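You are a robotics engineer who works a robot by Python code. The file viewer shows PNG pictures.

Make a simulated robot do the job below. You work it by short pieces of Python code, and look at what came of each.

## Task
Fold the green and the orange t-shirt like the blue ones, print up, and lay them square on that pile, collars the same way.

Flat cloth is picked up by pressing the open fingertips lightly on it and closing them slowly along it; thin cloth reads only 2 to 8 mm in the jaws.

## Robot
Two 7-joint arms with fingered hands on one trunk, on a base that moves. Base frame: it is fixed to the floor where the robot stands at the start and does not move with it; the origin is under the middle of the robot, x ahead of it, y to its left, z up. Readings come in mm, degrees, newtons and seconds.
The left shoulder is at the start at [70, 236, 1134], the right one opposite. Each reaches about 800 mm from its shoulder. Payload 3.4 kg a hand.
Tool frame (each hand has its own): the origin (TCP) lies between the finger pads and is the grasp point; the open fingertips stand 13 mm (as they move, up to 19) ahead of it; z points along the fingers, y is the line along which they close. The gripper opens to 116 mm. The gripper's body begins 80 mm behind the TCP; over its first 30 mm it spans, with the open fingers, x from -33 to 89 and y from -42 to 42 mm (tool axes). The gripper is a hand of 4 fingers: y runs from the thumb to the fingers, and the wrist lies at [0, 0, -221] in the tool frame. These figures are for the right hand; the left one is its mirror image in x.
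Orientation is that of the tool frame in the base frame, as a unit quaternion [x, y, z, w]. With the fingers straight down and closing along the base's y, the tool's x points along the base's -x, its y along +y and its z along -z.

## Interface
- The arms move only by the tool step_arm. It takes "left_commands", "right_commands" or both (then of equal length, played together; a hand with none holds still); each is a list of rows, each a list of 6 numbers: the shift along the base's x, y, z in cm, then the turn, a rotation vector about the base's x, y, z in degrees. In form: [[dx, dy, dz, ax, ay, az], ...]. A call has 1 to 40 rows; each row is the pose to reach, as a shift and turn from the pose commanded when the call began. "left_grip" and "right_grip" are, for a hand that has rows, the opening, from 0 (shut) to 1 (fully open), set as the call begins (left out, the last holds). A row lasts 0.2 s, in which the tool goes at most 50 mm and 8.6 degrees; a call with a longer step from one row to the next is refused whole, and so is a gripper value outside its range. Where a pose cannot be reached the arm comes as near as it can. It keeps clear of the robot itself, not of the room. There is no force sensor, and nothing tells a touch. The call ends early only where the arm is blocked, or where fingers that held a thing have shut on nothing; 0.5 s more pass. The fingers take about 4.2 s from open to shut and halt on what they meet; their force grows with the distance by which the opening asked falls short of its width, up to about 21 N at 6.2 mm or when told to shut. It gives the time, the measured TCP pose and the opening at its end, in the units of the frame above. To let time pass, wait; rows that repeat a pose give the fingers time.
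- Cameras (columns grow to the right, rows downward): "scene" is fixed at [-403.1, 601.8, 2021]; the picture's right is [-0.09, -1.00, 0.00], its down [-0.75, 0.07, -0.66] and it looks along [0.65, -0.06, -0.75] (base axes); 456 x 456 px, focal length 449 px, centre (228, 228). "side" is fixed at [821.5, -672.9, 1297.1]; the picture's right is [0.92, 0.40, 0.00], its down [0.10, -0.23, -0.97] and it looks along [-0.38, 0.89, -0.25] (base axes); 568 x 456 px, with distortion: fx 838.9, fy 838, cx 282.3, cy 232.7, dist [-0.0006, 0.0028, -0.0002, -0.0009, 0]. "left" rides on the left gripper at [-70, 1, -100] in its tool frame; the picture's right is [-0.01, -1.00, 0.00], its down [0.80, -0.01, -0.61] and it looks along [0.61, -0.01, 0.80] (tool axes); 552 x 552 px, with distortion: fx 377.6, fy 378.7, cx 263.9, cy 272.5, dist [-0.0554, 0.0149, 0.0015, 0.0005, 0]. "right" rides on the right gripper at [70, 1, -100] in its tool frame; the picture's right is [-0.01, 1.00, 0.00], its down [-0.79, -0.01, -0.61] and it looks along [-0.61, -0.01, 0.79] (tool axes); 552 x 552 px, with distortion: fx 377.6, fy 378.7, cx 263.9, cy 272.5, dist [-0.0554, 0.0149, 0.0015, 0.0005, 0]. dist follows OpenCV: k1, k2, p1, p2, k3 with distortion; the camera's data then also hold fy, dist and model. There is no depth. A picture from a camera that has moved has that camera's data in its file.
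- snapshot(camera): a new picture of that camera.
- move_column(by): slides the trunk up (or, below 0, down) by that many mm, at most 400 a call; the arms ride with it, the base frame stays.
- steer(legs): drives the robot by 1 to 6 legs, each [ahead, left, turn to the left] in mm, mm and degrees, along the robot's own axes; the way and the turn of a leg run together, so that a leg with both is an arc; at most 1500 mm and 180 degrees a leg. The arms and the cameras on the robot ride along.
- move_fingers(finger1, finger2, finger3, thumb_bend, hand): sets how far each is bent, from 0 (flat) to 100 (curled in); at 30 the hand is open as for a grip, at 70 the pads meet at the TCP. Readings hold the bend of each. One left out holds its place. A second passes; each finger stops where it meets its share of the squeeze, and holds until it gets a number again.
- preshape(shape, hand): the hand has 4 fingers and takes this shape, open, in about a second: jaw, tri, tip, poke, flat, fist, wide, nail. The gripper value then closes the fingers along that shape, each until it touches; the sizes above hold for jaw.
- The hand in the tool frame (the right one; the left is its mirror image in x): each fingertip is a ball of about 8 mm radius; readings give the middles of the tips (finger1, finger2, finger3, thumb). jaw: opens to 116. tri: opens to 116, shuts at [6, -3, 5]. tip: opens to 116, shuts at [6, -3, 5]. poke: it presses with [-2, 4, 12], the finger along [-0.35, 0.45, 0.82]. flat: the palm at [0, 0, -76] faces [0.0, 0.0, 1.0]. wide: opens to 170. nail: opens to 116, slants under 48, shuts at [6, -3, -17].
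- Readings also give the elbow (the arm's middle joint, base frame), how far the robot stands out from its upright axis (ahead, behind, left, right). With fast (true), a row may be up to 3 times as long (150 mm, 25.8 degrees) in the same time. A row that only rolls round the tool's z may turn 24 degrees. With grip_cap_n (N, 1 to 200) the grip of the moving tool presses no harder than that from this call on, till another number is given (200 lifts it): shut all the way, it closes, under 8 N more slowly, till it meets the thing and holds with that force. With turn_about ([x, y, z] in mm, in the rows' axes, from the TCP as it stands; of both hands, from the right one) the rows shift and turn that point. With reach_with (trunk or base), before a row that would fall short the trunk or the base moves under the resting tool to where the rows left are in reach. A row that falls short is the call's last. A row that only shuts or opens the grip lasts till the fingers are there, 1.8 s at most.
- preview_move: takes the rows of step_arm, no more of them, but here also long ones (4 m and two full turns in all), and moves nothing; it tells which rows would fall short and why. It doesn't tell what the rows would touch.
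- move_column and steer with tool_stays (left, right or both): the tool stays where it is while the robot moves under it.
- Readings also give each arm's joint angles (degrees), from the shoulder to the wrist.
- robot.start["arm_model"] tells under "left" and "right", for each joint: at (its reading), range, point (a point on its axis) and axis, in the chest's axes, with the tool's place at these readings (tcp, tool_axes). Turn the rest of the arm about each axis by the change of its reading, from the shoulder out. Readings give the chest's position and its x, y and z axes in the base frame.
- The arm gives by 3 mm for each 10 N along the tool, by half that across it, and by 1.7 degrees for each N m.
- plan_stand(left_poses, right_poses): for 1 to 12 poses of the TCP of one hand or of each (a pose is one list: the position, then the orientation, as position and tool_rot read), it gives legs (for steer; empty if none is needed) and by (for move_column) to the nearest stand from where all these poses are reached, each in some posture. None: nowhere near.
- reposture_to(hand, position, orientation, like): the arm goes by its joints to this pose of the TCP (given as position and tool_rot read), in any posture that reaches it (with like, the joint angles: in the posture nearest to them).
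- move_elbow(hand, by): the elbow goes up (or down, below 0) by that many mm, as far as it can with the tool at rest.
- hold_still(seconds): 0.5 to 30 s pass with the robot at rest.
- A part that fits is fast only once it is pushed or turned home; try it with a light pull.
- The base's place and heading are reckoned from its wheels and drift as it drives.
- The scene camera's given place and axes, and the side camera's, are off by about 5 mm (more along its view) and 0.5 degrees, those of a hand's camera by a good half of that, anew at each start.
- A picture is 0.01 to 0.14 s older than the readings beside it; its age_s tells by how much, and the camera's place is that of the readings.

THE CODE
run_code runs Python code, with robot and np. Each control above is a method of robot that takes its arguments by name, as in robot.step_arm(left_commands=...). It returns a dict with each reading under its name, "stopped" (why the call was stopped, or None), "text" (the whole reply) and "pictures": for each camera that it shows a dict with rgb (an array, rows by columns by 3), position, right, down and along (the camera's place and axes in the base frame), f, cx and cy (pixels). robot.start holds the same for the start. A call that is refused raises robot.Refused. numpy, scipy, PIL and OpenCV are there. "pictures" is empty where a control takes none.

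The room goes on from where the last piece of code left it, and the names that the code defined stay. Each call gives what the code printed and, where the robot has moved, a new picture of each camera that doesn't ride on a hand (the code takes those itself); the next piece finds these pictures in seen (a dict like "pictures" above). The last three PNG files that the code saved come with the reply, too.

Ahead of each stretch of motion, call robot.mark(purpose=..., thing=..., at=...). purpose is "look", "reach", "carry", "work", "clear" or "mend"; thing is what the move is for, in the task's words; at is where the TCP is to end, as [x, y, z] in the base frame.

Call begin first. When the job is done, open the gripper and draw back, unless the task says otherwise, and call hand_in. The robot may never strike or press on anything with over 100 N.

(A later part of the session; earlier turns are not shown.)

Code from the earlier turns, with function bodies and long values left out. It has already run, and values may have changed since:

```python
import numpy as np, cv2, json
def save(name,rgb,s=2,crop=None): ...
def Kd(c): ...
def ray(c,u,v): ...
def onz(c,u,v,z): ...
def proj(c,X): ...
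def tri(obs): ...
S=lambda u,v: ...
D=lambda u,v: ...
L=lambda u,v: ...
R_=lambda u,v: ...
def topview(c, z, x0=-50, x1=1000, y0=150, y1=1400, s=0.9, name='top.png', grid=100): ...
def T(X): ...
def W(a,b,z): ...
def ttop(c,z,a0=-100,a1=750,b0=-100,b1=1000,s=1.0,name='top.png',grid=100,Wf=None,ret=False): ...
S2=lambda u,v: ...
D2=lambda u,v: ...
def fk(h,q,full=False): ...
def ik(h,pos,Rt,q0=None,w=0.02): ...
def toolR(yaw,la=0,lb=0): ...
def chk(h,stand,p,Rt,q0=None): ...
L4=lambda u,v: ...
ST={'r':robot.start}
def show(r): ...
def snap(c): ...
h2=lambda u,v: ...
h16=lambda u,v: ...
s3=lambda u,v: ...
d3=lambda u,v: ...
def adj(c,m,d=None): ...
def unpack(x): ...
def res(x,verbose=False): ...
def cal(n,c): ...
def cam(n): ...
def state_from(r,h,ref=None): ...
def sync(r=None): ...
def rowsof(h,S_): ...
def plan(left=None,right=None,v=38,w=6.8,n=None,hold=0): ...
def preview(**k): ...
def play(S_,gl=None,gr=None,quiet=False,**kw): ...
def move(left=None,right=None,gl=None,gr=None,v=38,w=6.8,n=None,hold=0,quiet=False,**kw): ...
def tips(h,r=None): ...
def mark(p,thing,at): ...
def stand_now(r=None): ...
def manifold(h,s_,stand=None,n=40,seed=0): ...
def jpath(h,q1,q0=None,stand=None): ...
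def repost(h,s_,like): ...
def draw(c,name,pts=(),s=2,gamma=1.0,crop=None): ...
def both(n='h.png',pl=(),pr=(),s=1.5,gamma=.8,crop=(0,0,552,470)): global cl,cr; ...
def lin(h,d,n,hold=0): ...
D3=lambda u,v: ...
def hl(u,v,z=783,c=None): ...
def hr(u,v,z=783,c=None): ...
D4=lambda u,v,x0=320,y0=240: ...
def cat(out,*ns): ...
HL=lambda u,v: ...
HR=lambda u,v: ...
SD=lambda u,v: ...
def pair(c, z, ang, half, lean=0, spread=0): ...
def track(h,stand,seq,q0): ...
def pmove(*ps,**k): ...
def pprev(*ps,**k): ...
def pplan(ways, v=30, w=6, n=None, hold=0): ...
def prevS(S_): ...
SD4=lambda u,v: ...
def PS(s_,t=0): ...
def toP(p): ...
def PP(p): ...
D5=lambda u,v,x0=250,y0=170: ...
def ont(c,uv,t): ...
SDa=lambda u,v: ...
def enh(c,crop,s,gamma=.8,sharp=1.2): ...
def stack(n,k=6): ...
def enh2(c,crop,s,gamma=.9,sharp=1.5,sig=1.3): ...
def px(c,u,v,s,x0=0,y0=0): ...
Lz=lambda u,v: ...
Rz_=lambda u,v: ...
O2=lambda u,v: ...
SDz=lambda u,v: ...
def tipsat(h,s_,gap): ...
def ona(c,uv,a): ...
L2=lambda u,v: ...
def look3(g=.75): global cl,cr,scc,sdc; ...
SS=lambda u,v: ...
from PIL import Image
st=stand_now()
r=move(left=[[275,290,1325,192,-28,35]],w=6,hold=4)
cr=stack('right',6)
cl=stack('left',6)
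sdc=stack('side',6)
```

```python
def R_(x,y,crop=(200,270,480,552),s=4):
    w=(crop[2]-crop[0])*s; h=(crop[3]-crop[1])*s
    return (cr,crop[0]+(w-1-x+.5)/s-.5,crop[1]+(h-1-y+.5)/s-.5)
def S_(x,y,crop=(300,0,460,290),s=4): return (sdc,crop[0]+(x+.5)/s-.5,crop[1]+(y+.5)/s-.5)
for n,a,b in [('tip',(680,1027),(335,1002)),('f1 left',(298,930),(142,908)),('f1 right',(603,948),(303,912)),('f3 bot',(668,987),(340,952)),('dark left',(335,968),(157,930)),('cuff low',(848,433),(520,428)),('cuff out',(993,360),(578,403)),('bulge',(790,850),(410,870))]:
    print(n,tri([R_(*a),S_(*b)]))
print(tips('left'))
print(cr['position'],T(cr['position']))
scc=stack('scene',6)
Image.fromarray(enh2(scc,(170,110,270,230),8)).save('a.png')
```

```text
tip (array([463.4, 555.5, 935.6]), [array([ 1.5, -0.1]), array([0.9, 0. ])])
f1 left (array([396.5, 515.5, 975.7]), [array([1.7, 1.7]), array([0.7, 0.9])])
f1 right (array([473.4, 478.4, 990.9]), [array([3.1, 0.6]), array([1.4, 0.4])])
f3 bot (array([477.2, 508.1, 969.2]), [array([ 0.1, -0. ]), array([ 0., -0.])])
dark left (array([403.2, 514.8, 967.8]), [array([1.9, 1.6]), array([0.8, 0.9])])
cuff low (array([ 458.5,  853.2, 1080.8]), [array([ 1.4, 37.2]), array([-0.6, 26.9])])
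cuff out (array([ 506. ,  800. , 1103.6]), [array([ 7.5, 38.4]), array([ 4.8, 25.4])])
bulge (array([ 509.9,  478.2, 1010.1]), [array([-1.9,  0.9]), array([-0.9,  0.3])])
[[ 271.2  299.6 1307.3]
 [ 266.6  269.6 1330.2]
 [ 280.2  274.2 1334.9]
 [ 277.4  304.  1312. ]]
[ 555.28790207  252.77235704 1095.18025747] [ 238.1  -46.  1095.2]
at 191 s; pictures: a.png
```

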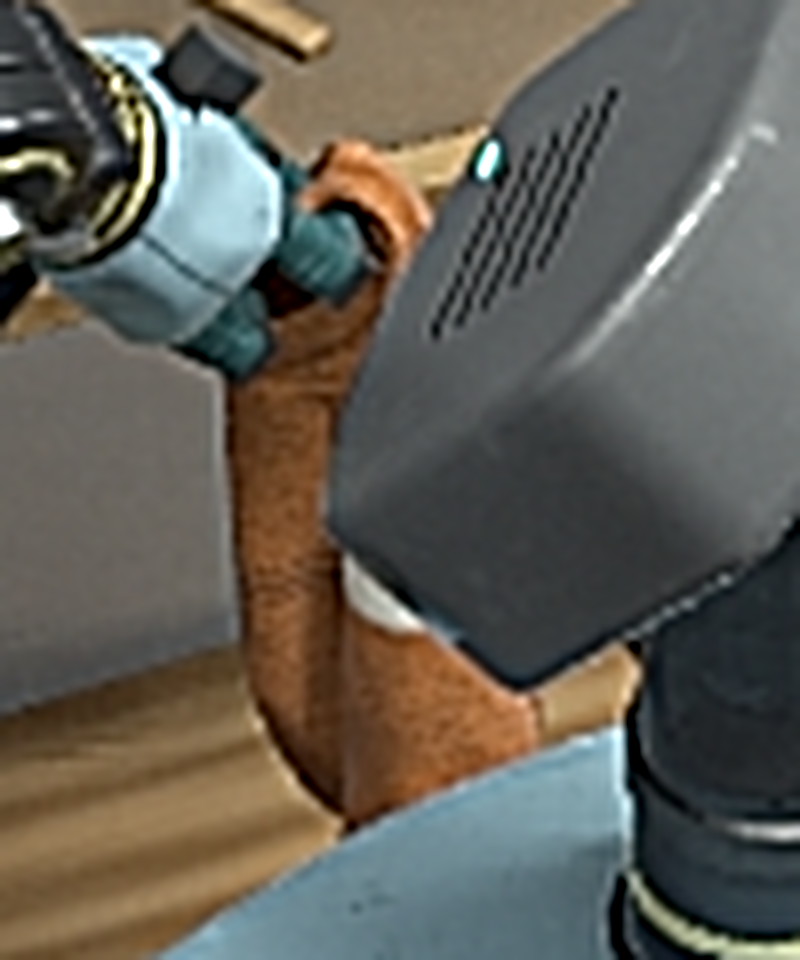

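```python
wp=[[305,298,1235,192,-30,35],[308,298,1190,192,-30,35],[270,288,1140,192,-27,34],[150,258,1005,190,-12,32],[45,232,870,188,0,30],[15,224,818,188,0,28]]
S=plan(left=wp,v=27,hold=1)
prevS(S)
track('left',stand_now(),wp,np.array(ST['r']['left_joint angles']))
```

```text
27 rows: ['every row is in reach']
left [305, 298, 1235, 192, -30, 35] [82, 41, -67, 129, -111, 70, 100] 0.0 [ 158.  706. 1294.]
left [308, 298, 1190, 192, -30, 35] [77, 43, -71, 131, -118, 66, 100] 0.0 [ 151.  711. 1272.]
left [270, 288, 1140, 192, -27, 34] [72, 42, -76, 136, -126, 67, 106] 0.0 [ 149.  707. 1250.]
left [150, 258, 1005, 190, -12, 32] [56, 35, -92, 137, -143, 66, 113] 0.0 [ 135.  678. 1177.]
left [45, 232, 870, 188, 0, 30] [40, 26, -105, 121, -155, 57, 113] 0.0 [  96.  640. 1109.]
left [15, 224, 818, 188, 0, 28] [41, 18, -116, 111, -162, 52, 124] 0.2 [ 104.  606. 1102.]
at 193 s; pictures: scene, side
```

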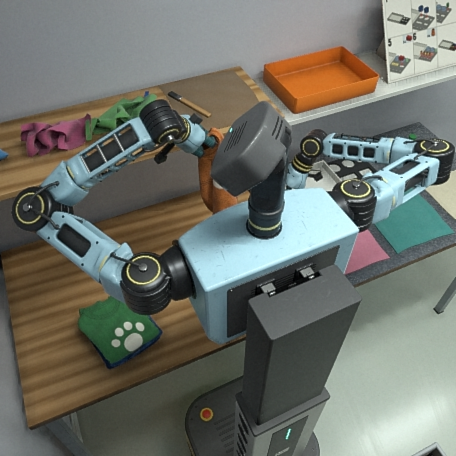

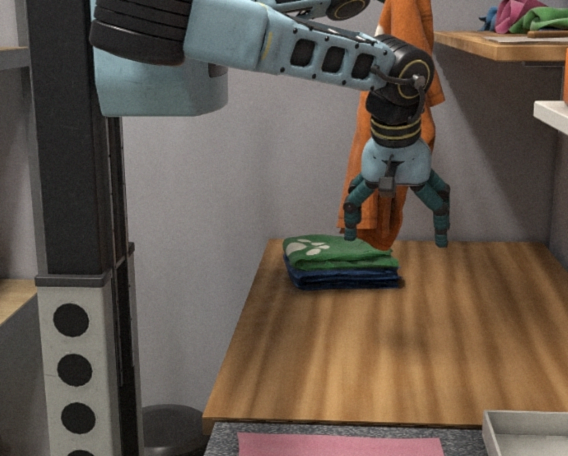

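```python
mark('carry','orange t-shirt',(15,224,818))
r=play(S)
look3()
save('sd.png',sdc['rgb'],2)
```

```text
stop: None t 199.0 base [-124.1  303. ] 0.9 chest z 1310.2
  left [ 13.6 225.  819.3] gap 0.0 bend [70.0, 67.0, 72.0, 70.0] q [34, 21, -110, 112, -163, 54, 117] elb [  78.8  619.4 1086. ]
  right [ 254.6   54.  1029.5] gap 99.4 bend [36.0, 36.0, 36.0, 36.0] q [83, 86, -97, 124, 98, -62, -135] elb [  -3.8 -198.3 1301. ]
  err left [-1.4  1.   1.3  0.3 -0.1  0.1]
at 199 s; pictures: scene, side, h.png, sd.png
```

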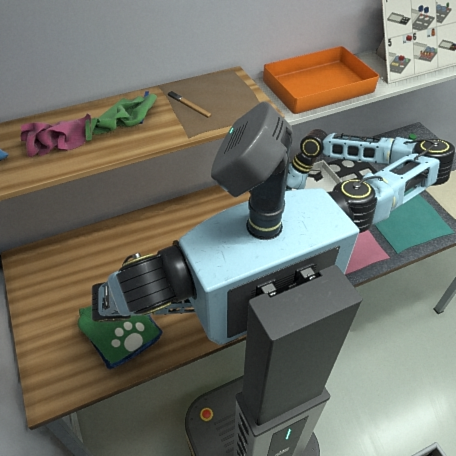

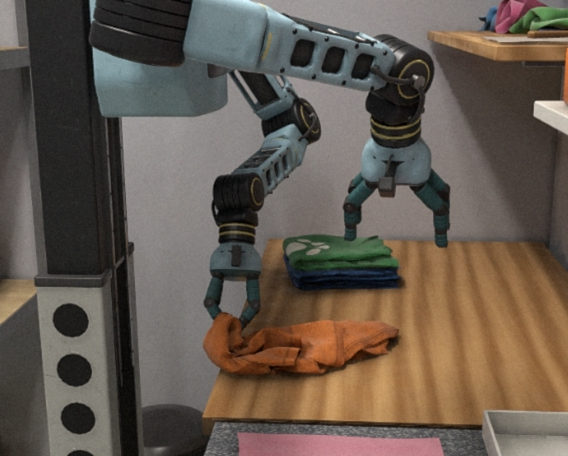

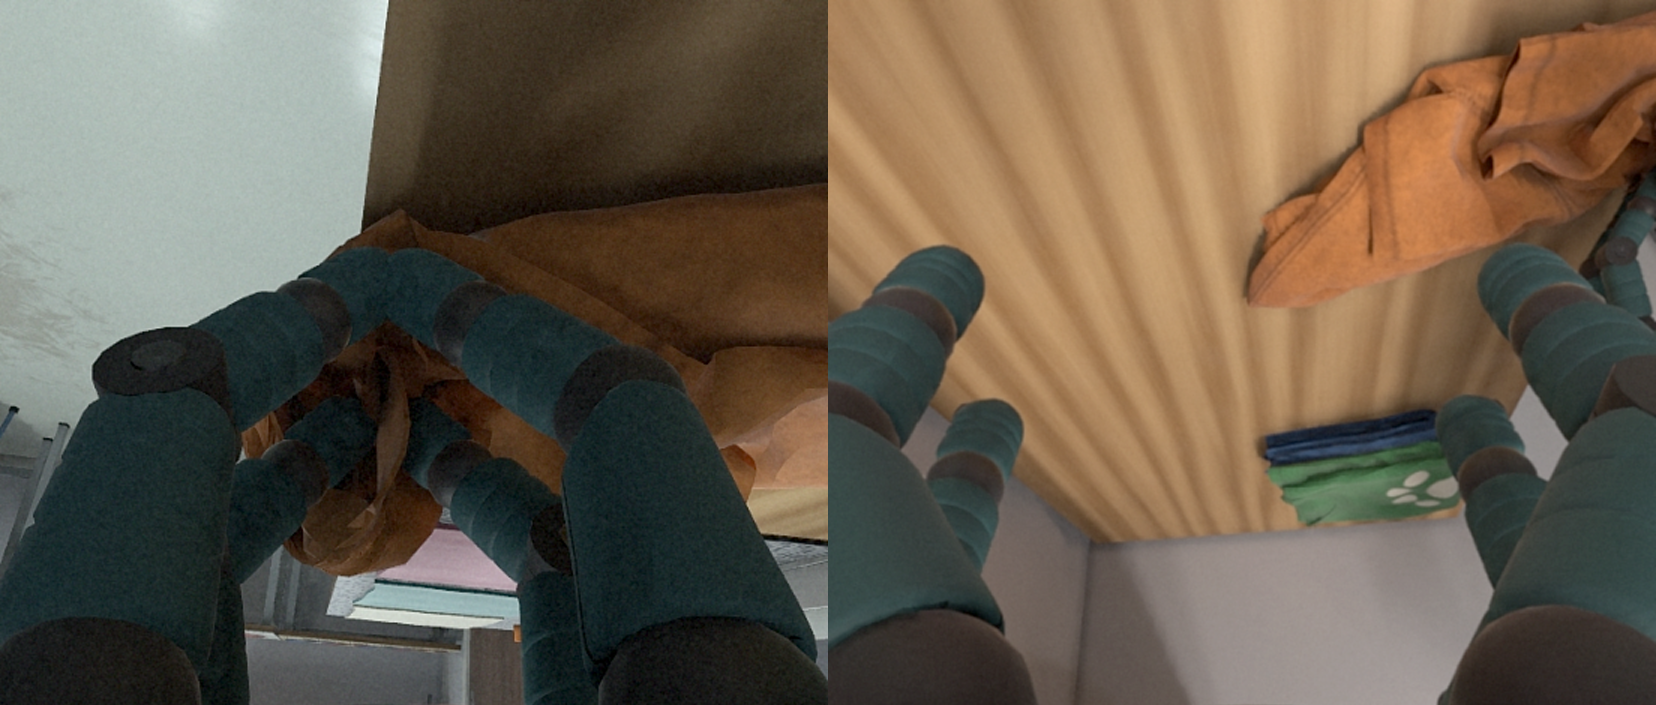

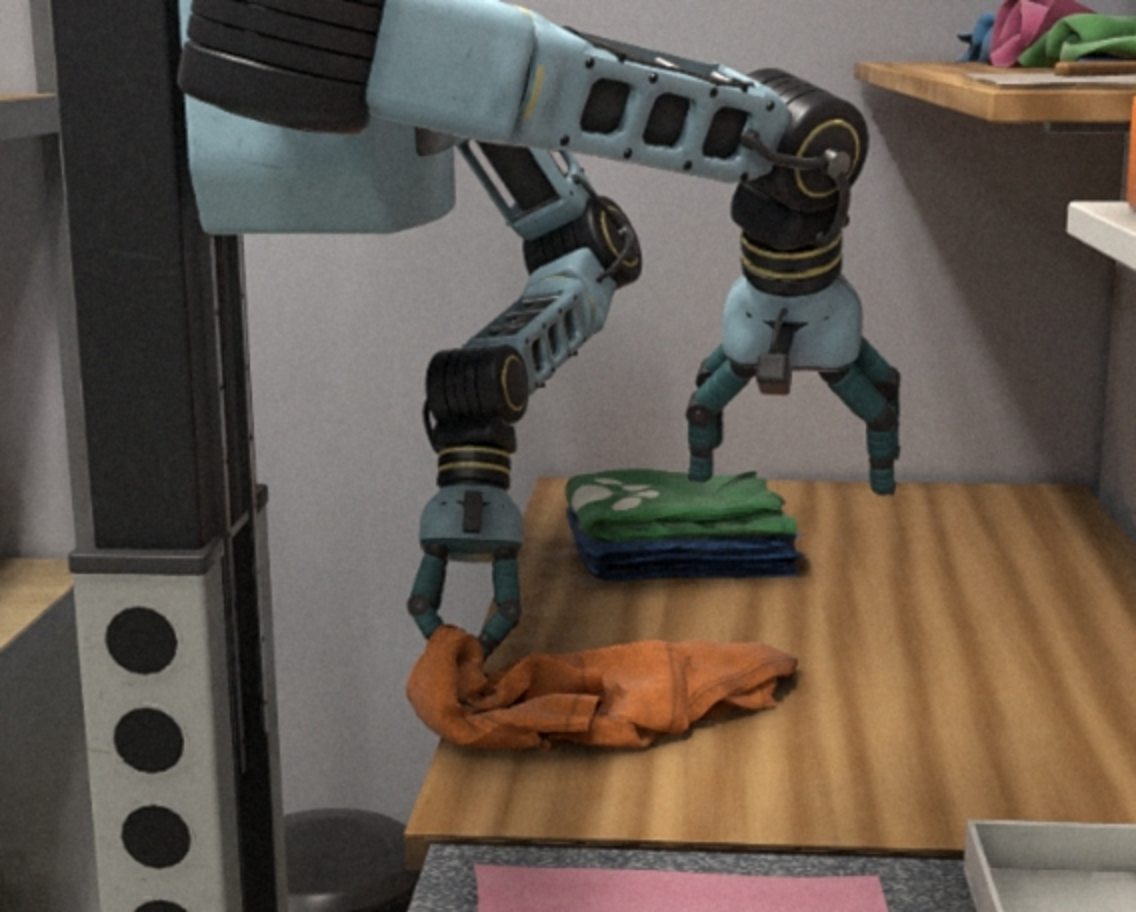

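```python
cr=stack('right',8); sdc=stack('side',8)
Image.fromarray(enh2(cr,(260,0,552,230),5)[::-1,::-1]).save('a.png')
Image.fromarray(enh2(sdc,(190,290,420,390),6)).save('b.png')
ttop(cr,800,-50,400,100,400,3,'c.png',50)
```

```text
at 202 s; pictures: a.png, b.png, c.png
```

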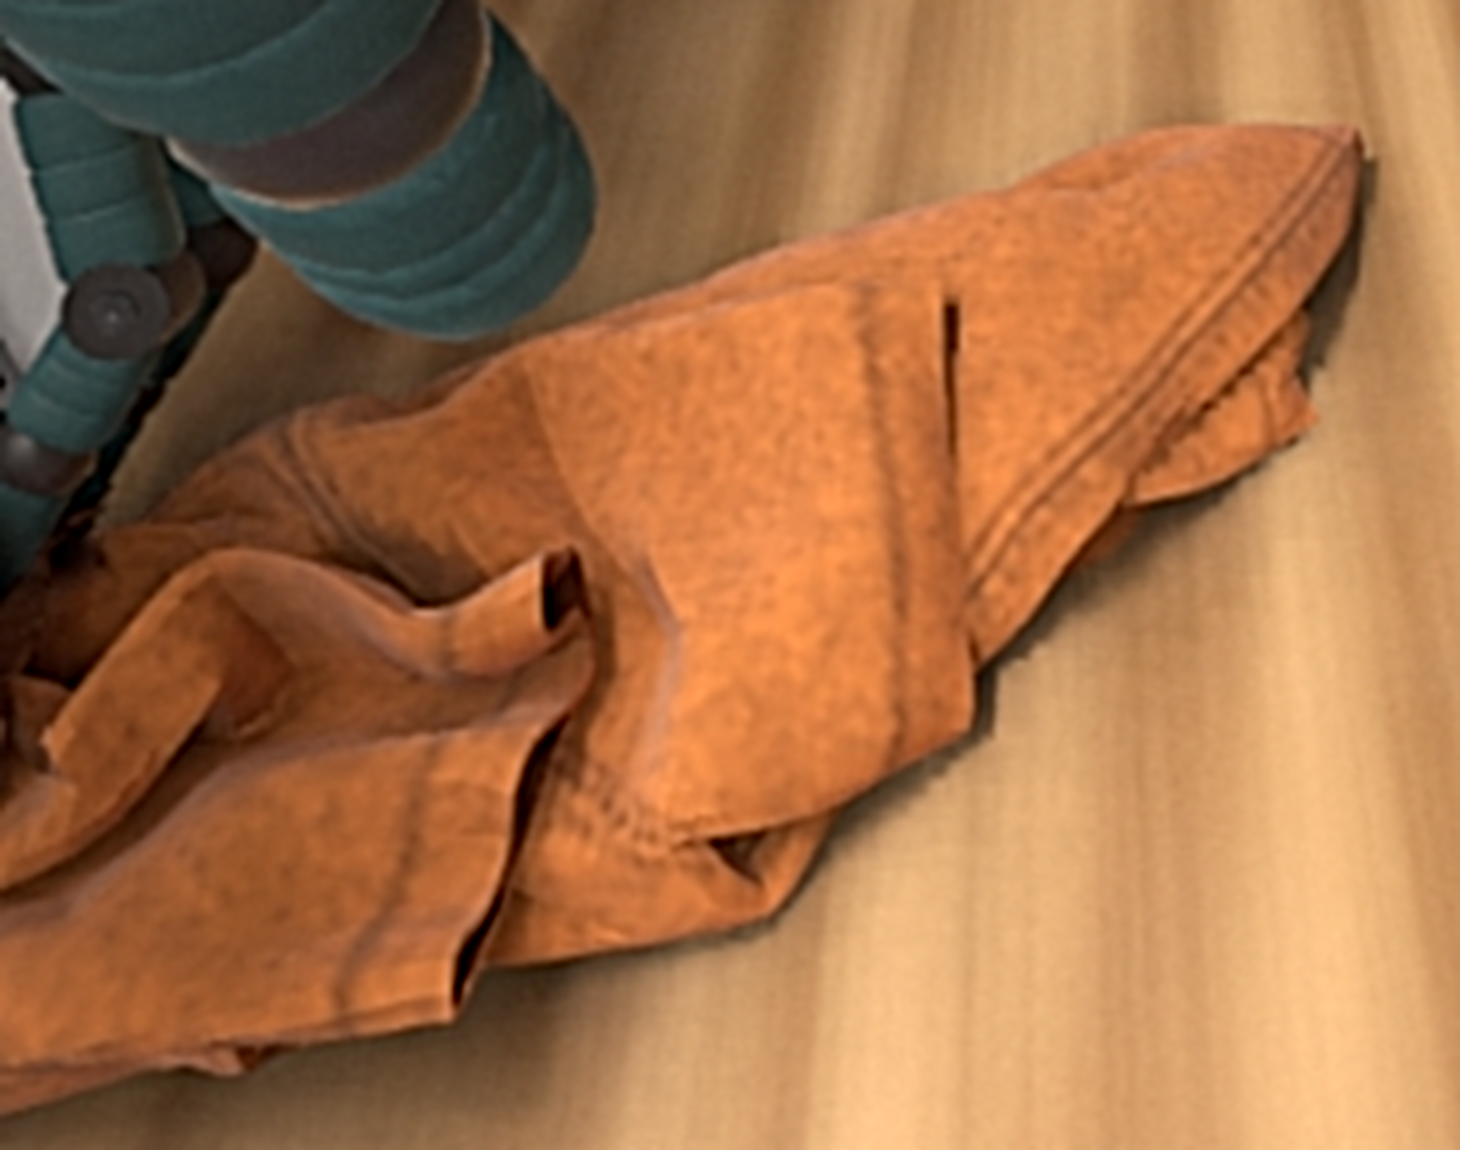

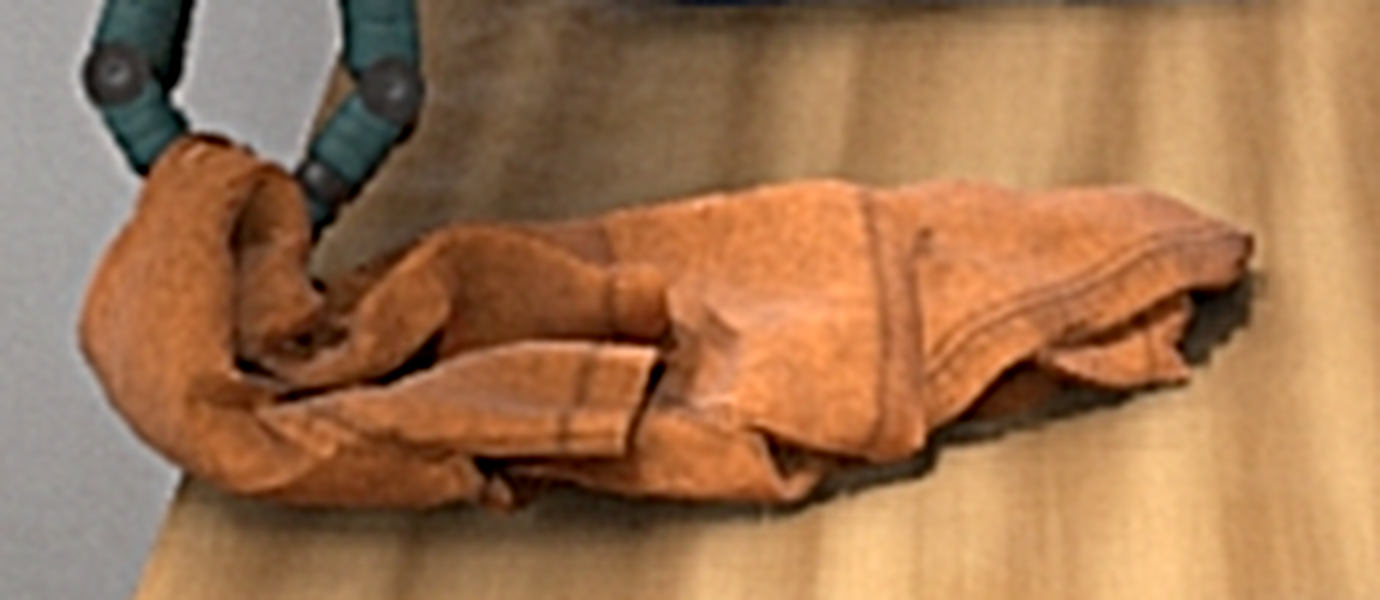

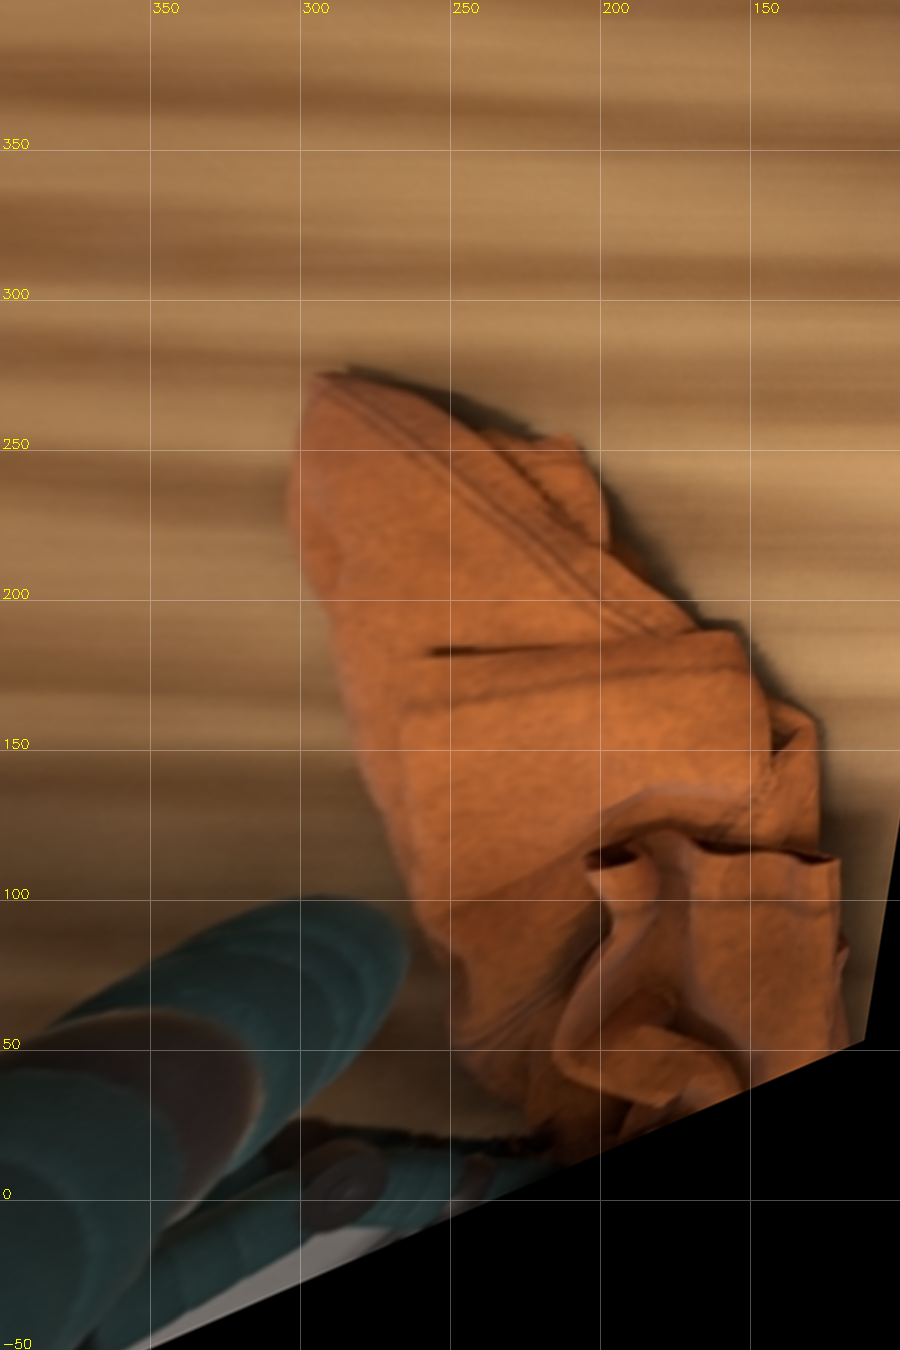

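```python
mark('clear','orange t-shirt',(25,240,880))
r=play(lin('left',(0,3,3),2,2),gl=36,quiet=True)
r=move(left=[[22,245,880,188,0,28]],v=25,quiet=True)
cl=cam('left'); save('a.png',cl['rgb'],1.5)
show(r)
S=plan(left=[[120,290,990,165,0,20],[290,318,1065,141,0,8]],right=[[258,90,1060,160,-3,-20],[262,135,1080,150,-3,-18]],v=38)
prevS(S)
```

```text
Traceback (most recent call last):
  File "code87", line 3, in <module>
    r=play(lin('left',(0,3,3),2,2),gl=36,quiet=True)
  File "code13", line 44, in play
    N=len(list(S_.values())[0])
               ^^^^^^^^^
AttributeError: 'numpy.ndarray' object has no attribute 'values'
at 202 s; pictures: none, as the robot has not moved
```

```python
mark('clear','orange t-shirt',(25,250,885))
r=play({'left':lin('left',(0,3,3),2,3)},gl=36,quiet=True)
r=move(left=[[25,250,885,184,0,27]],v=25,quiet=True)
cl=cam('left'); save('a.png',cl['rgb'],1.5)
show(r)
S=plan(left=[[130,295,995,163,0,18],[290,318,1065,141,0,8]],right=[[258,90,1060,160,-3,-20],[262,135,1080,150,-3,-18]],v=38)
prevS(S)
```

```text
stop: None t 204.5 base [-124.1  303. ] 0.9 chest z 1309.9
  left [ 24.3 251.1 885.6] gap 35.8 bend [58.0, 57.0, 58.0, 58.0] q [42, 27, -109, 127, -157, 63, 115] elb [ 102.3  645.3 1114. ]
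  right [ 254.6   54.1 1029.5] gap 99.4 bend [36.0, 36.0, 36.0, 36.0] q [83, 86, -97, 124, 98, -62, -135] elb [  -3.8 -198.3 1300. ]
10 rows: ['every row is in reach']
at 205 s; pictures: scene, side, a.png
```

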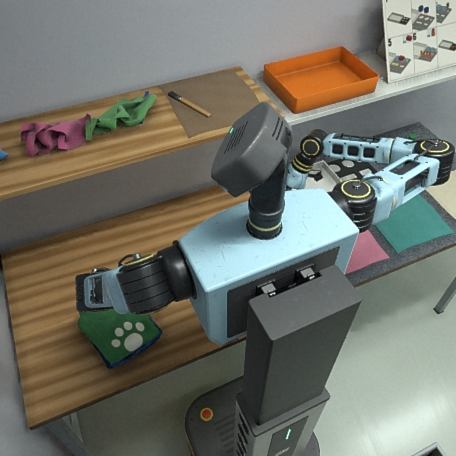

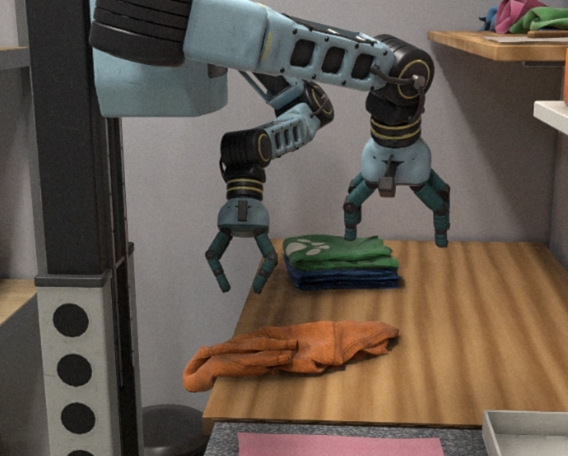

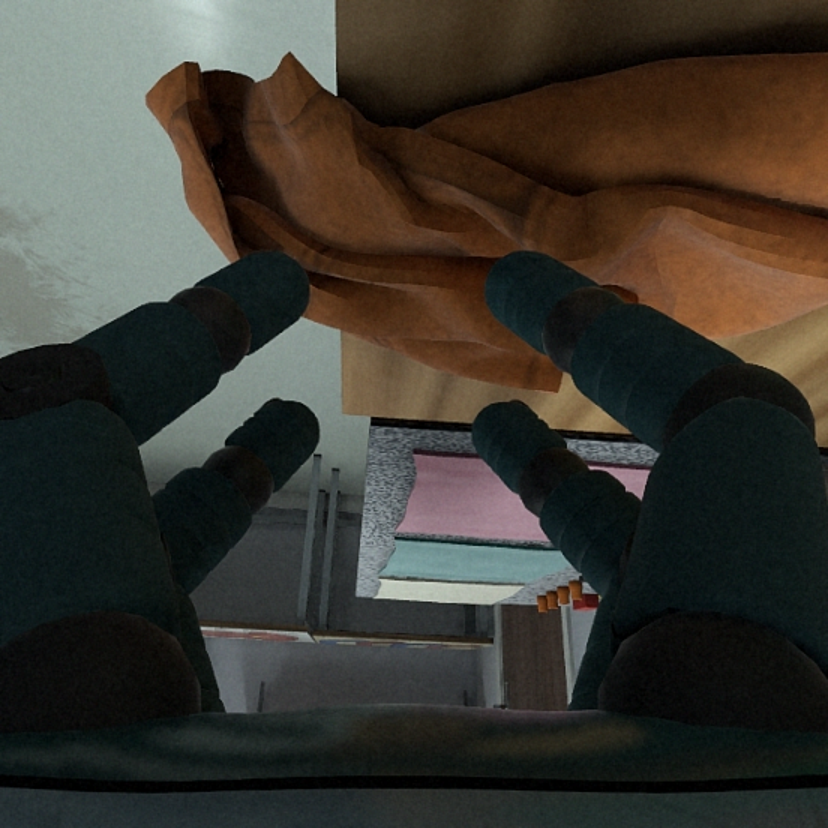

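```python
mark('reach','hem corners of the orange t-shirt',(280,312,895))
S=plan(left=[[130,292,995,163,0,18],[280,312,1065,141,-3,8]],right=[[258,90,1060,160,-3,-20],[262,135,1080,150,-3,-18]],v=38)
r=play(S,gr=44,gl=44,quiet=True)
r=robot.move_column(by=-170); sync(r); show(r)
cl=stack('left',6); cr=stack('right',6)
Image.fromarray(enh2(cl,(0,0,552,400),2.5,gamma=.8)).save('a.png')
Image.fromarray(enh2(cr,(0,0,552,400),2.5,gamma=.8)).save('b.png')
```

```text
stop: None t 210.4 base [-124.1  303. ] 0.9 chest z 1139.2
  left [279.2 312.8 896.4] gap 43.4 bend [55.0, 55.0, 55.0, 55.0] q [84, 26, -88, 109, -97, 83, 43] elb [ 193.7  640.7 1113. ]
  right [261.6 134.8 912.6] gap 43.4 bend [55.0, 55.0, 55.0, 55.0] q [92, 71, -95, 129, 95, -70, -93] elb [  65.  -176.1 1140. ]
at 210 s; pictures: scene, side, a.png, b.png
```

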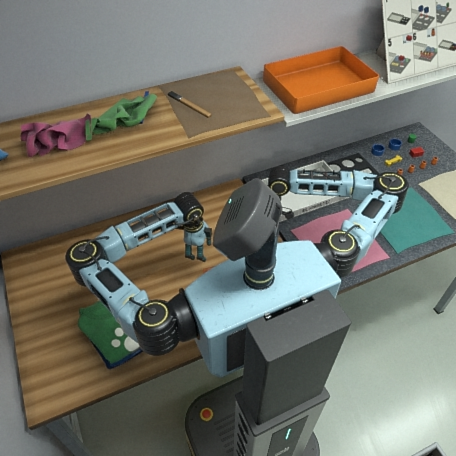

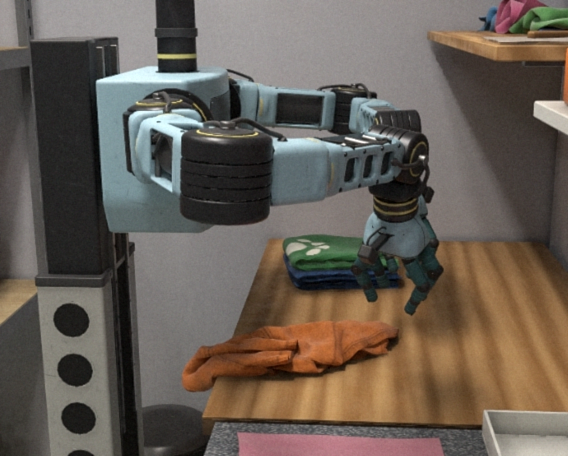

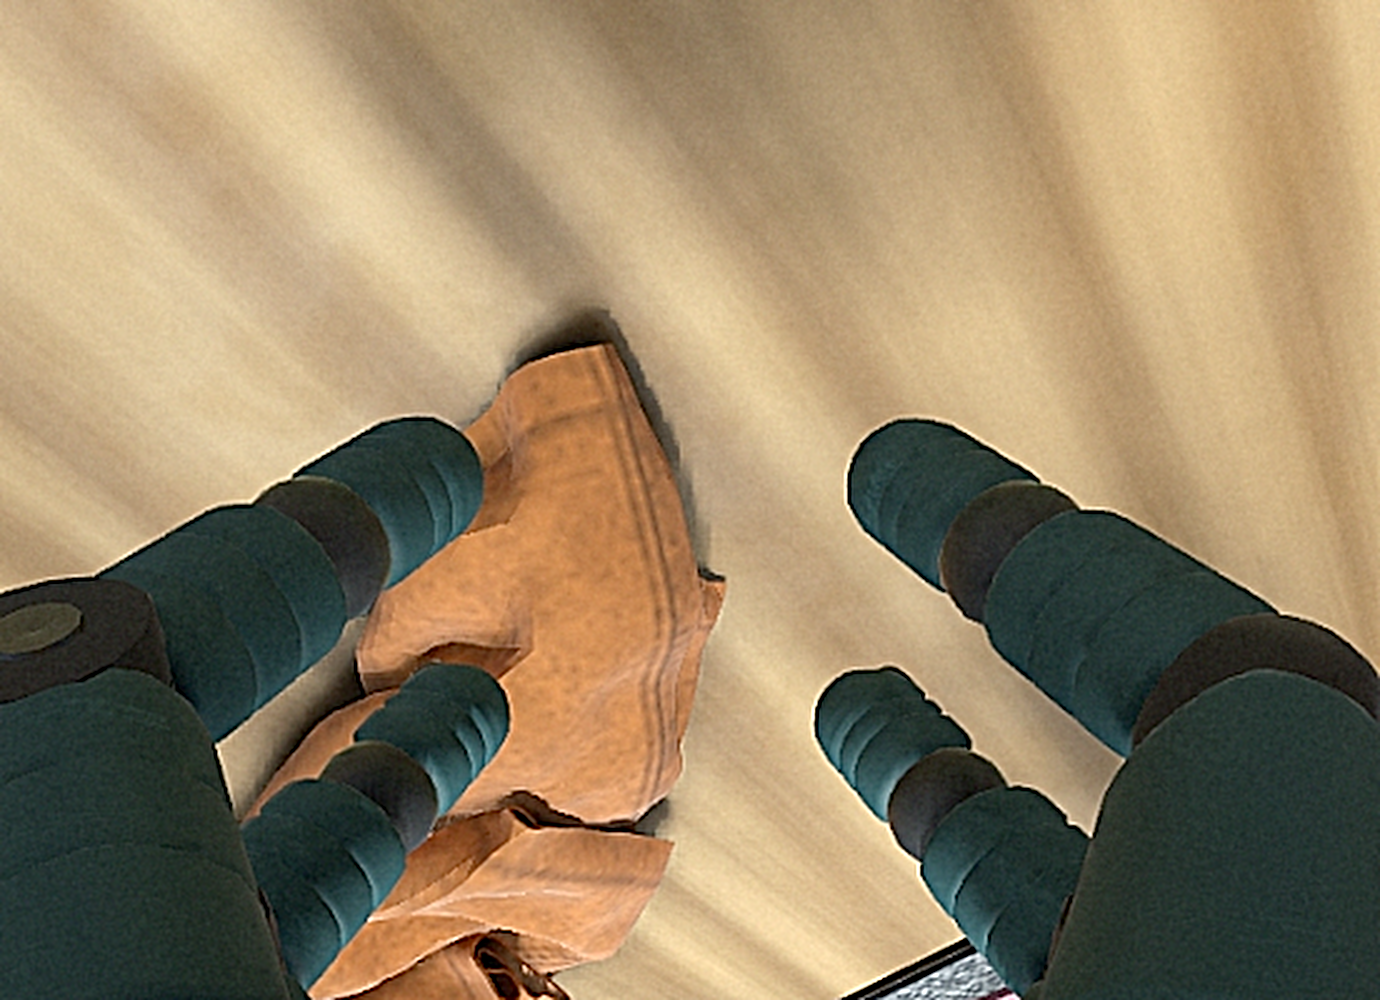

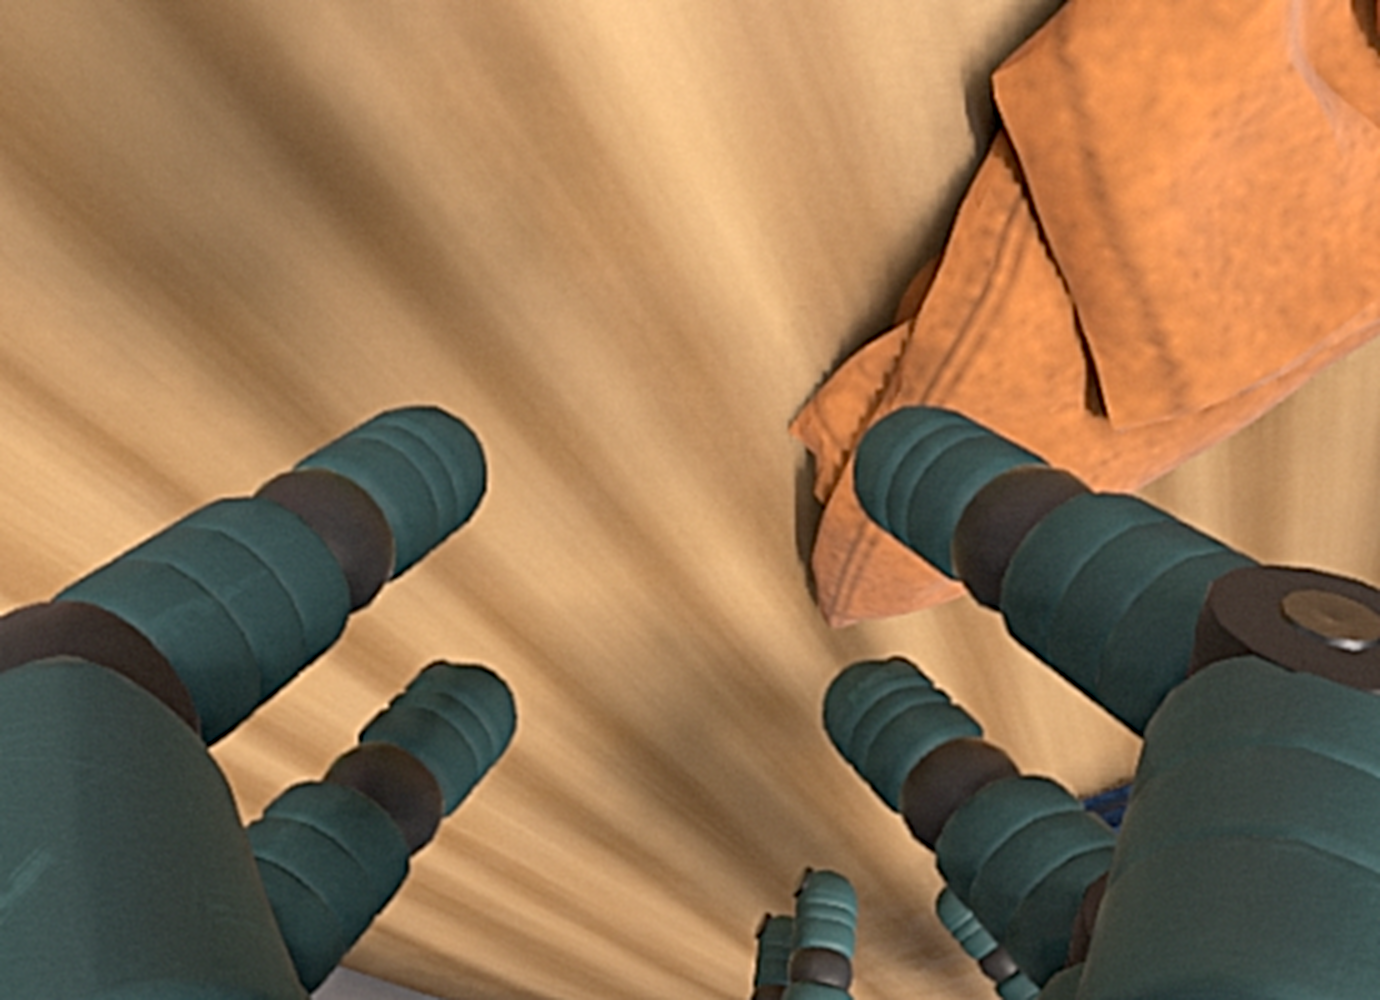

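```python
def P(c,x,y,s=2.5,x0=0,y0=0): return (c,x0+(x+.5)/s-.5,y0+(y+.5)/s-.5)
def TT(*o):
    X,e=tri(list(o)); return T(X).round(1),np.round([np.linalg.norm(x) for x in e],1)
print('corner',TT(P(cl,607,343),P(cr,832,627)))
print('piece',TT(P(cl,724,580),P(cr,790,432)))
print('cuff armpit side',TT(P(cl,672,842),P(cr,992,72)))
print('cuff top side',TT(P(cl,515,808),P(cr,1112,428)))
for z in (800,810,820):
    print(z,[T(onz(*P(cl,x,y),z)).round()[:2].tolist() for x,y in[(607,343),(615,405),(640,500),(668,610),(510,378),(470,425),(665,460)]])
ttop(cl,808,180,330,180,340,6,'a.png',20)
ttop(cr,795,180,330,180,340,6,'b.png',20)
```

```text
corner (array([276.5, 308. , 790. ]), array([2.2, 1.4]))
piece (array([256.3, 230.8, 778.7]), array([0.6, 0.6]))
cuff armpit side (array([183. , 160.3, 788.1]), array([0.2, 0.3]))
cuff top side (array([182.8, 237.9, 820. ]), array([0.5, 0.7]))
800 [[280.0, 311.0], [272.0, 300.0], [261.0, 278.0], [247.0, 248.0], [260.0, 319.0], [246.0, 317.0], [272.0, 282.0]]
810 [[282.0, 315.0], [274.0, 304.0], [264.0, 283.0], [250.0, 255.0], [262.0, 322.0], [250.0, 320.0], [274.0, 287.0]]
820 [[283.0, 319.0], [277.0, 308.0], [267.0, 289.0], [254.0, 262.0], [266.0, 325.0], [253.0, 324.0], [277.0, 292.0]]
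at 210 s; pictures: a.png, b.png
```

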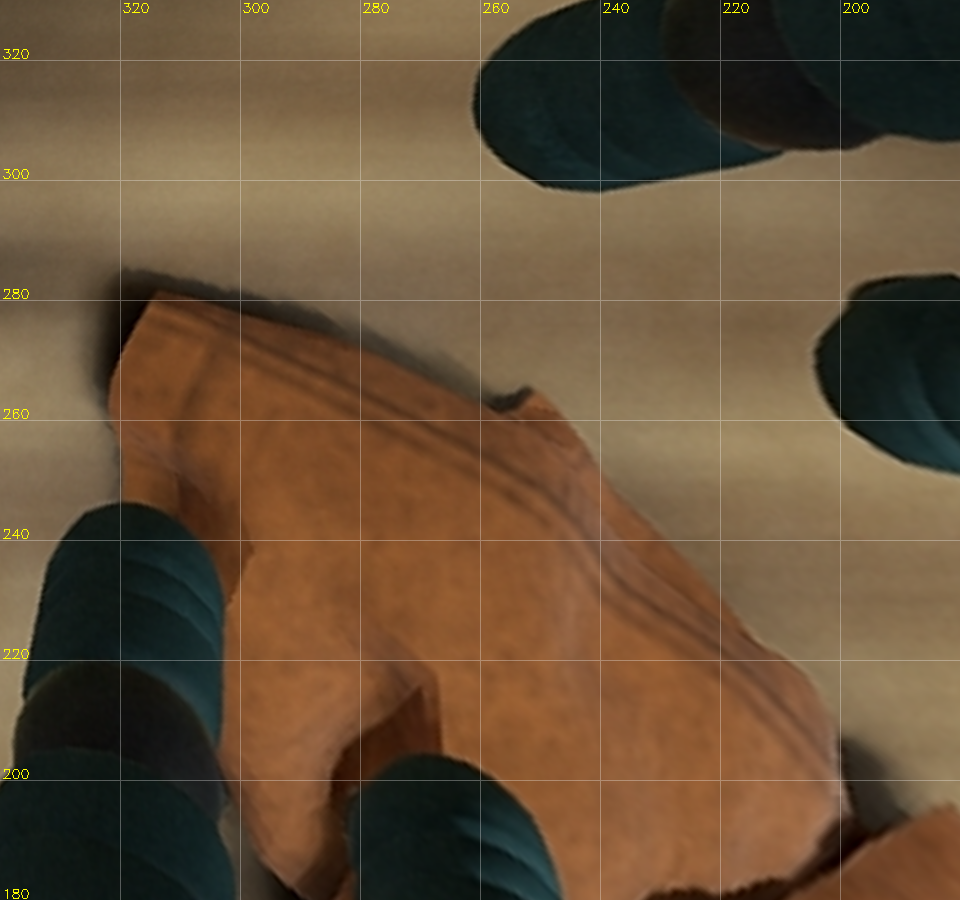

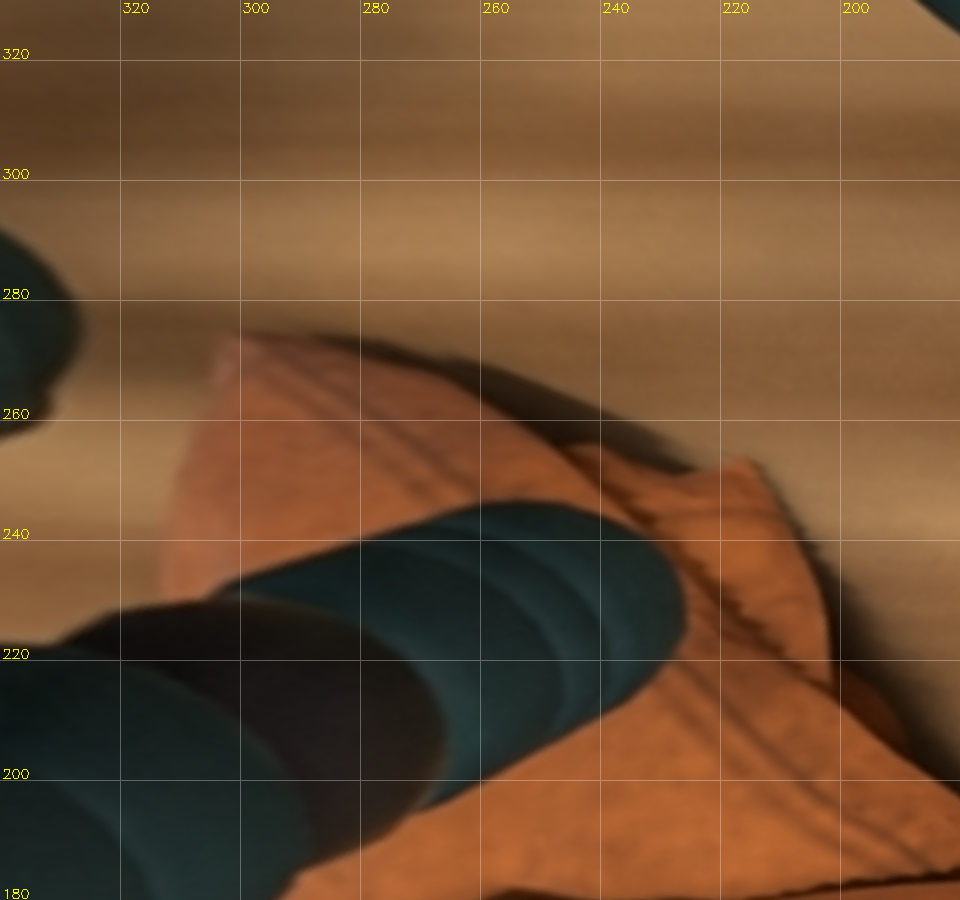

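```python
g=[265,285,797,153,6.4,12.5]
print(tipsat('left',g,43))
mark('reach','hem corner of the orange t-shirt',g[:3])
r=move(left=[[268,290,835,151,5,12],g],v=22,gl=38,quiet=True)
print(tips('left'))
r=play({'left':lin('left',(0,0,0),5,3)},gl=0)
both()
```

```text
[[246.5 313.7 787.6]
 [229.8 280.9 796.8]
 [282.4 254.1 796.7]
 [299.1 286.9 787.5]]
[[248.7 312.9 789.7]
 [232.1 280.3 798.8]
 [279.9 255.5 798. ]
 [296.6 288.6 790. ]]
stop: None t 215.3 base [-124.1  303. ] 0.9 chest z 1139.4
  left [264.3 285.5 796.5] gap 10.7 bend [70.0, 70.0, 71.0, 67.0] q [72, 21, -92, 97, -99, 73, 47] elb [ 188.5  619.3 1055. ]
  right [261.6 135.5 911.5] gap 43.4 bend [55.0, 55.0, 55.0, 55.0] q [92, 71, -95, 128, 95, -70, -93] elb [  65.3 -175.2 1140. ]
  err left [-0.7  0.5 -0.5 -0.  -0.1 -0.2]
at 215 s; pictures: scene, side, h.png
```

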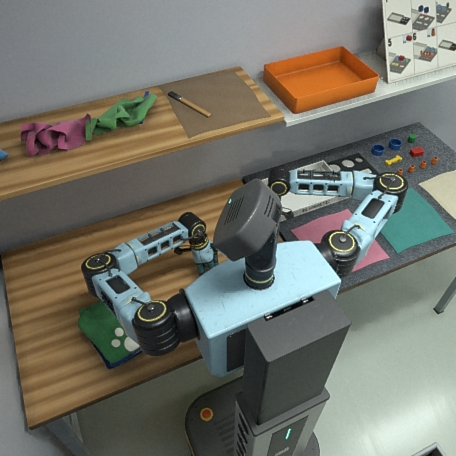

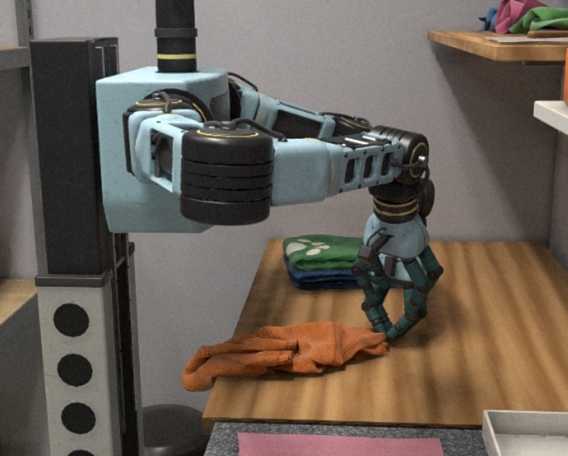

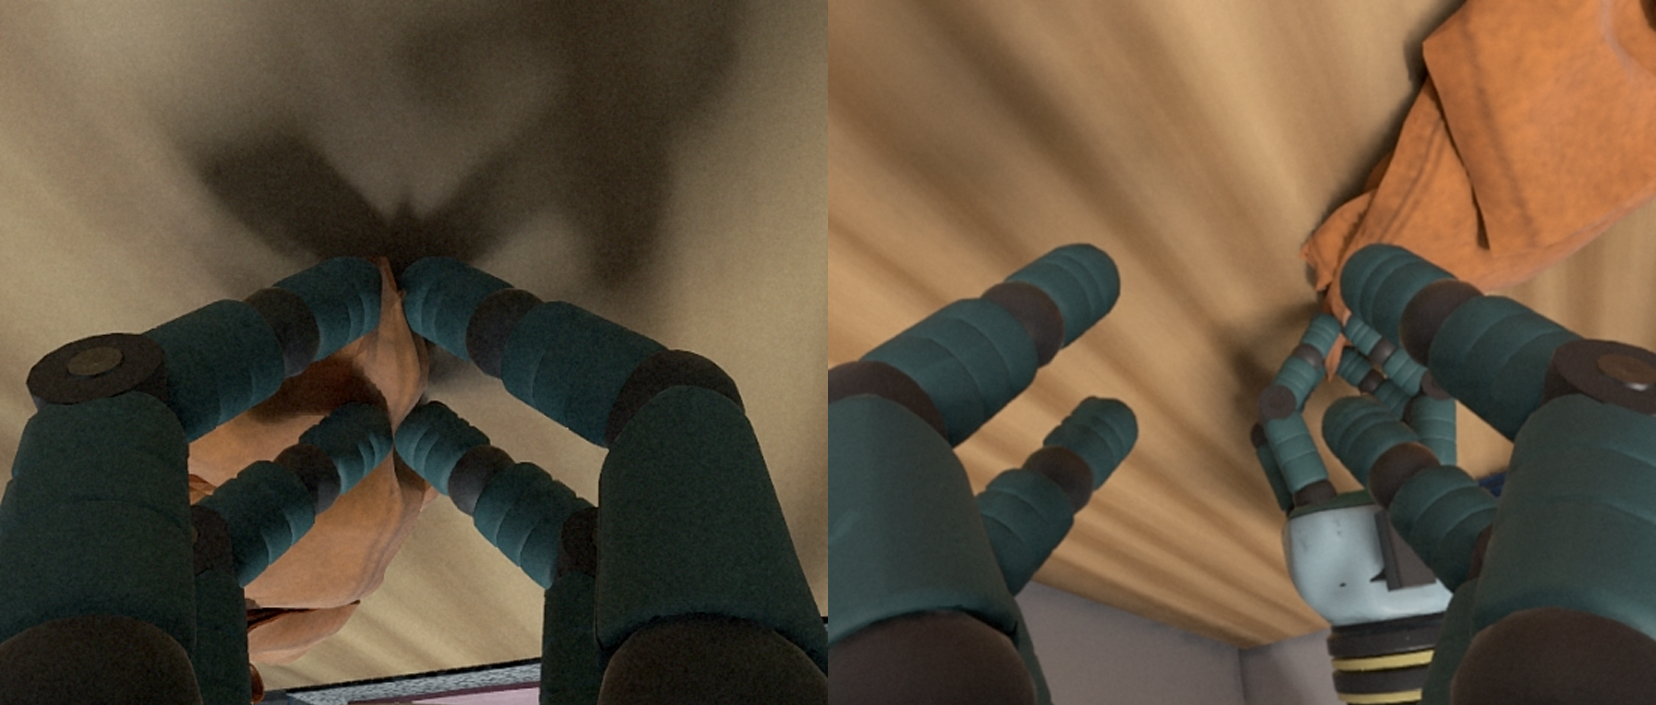

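```python
mark('work','orange t-shirt',(275,430,900))
r=move(left=[[265,286,803,153,6.4,12.5]],n=3,quiet=True)
r=move(left=[[266,300,860,145,4,12],[270,365,915,122,0,12],[275,430,900,100,0,12]],v=24,hold=2)
cl=stack('left',4); cr=stack('right',4)
Image.fromarray(enh2(cl,(0,0,552,470),2,gamma=.8)).save('a.png')
Image.fromarray(enh2(cr,(0,0,552,470),2,gamma=.8)).save('b.png')
save('sd.png',cam('side')['rgb'],4,(160,200,460,420))
```

```text
stop: None t 219.0 base [-124.1  303. ] 0.9 chest z 1139.4
  left [274.2 430.6 899.6] gap 6.1 bend [70.0, 70.0, 70.0, 69.0] q [80, 52, -83, 119, -91, 81, -14] elb [ 123.9  743.5 1110. ]
  right [261.6 136.  911.5] gap 43.4 bend [55.0, 55.0, 55.0, 55.0] q [92, 71, -95, 128, 95, -70, -93] elb [  65.3 -175.2 1140. ]
  err left [-0.8  0.6 -0.4  0.2  0.2  0.1]
at 219 s; pictures: scene, side, a.png, b.png, sd.png
```

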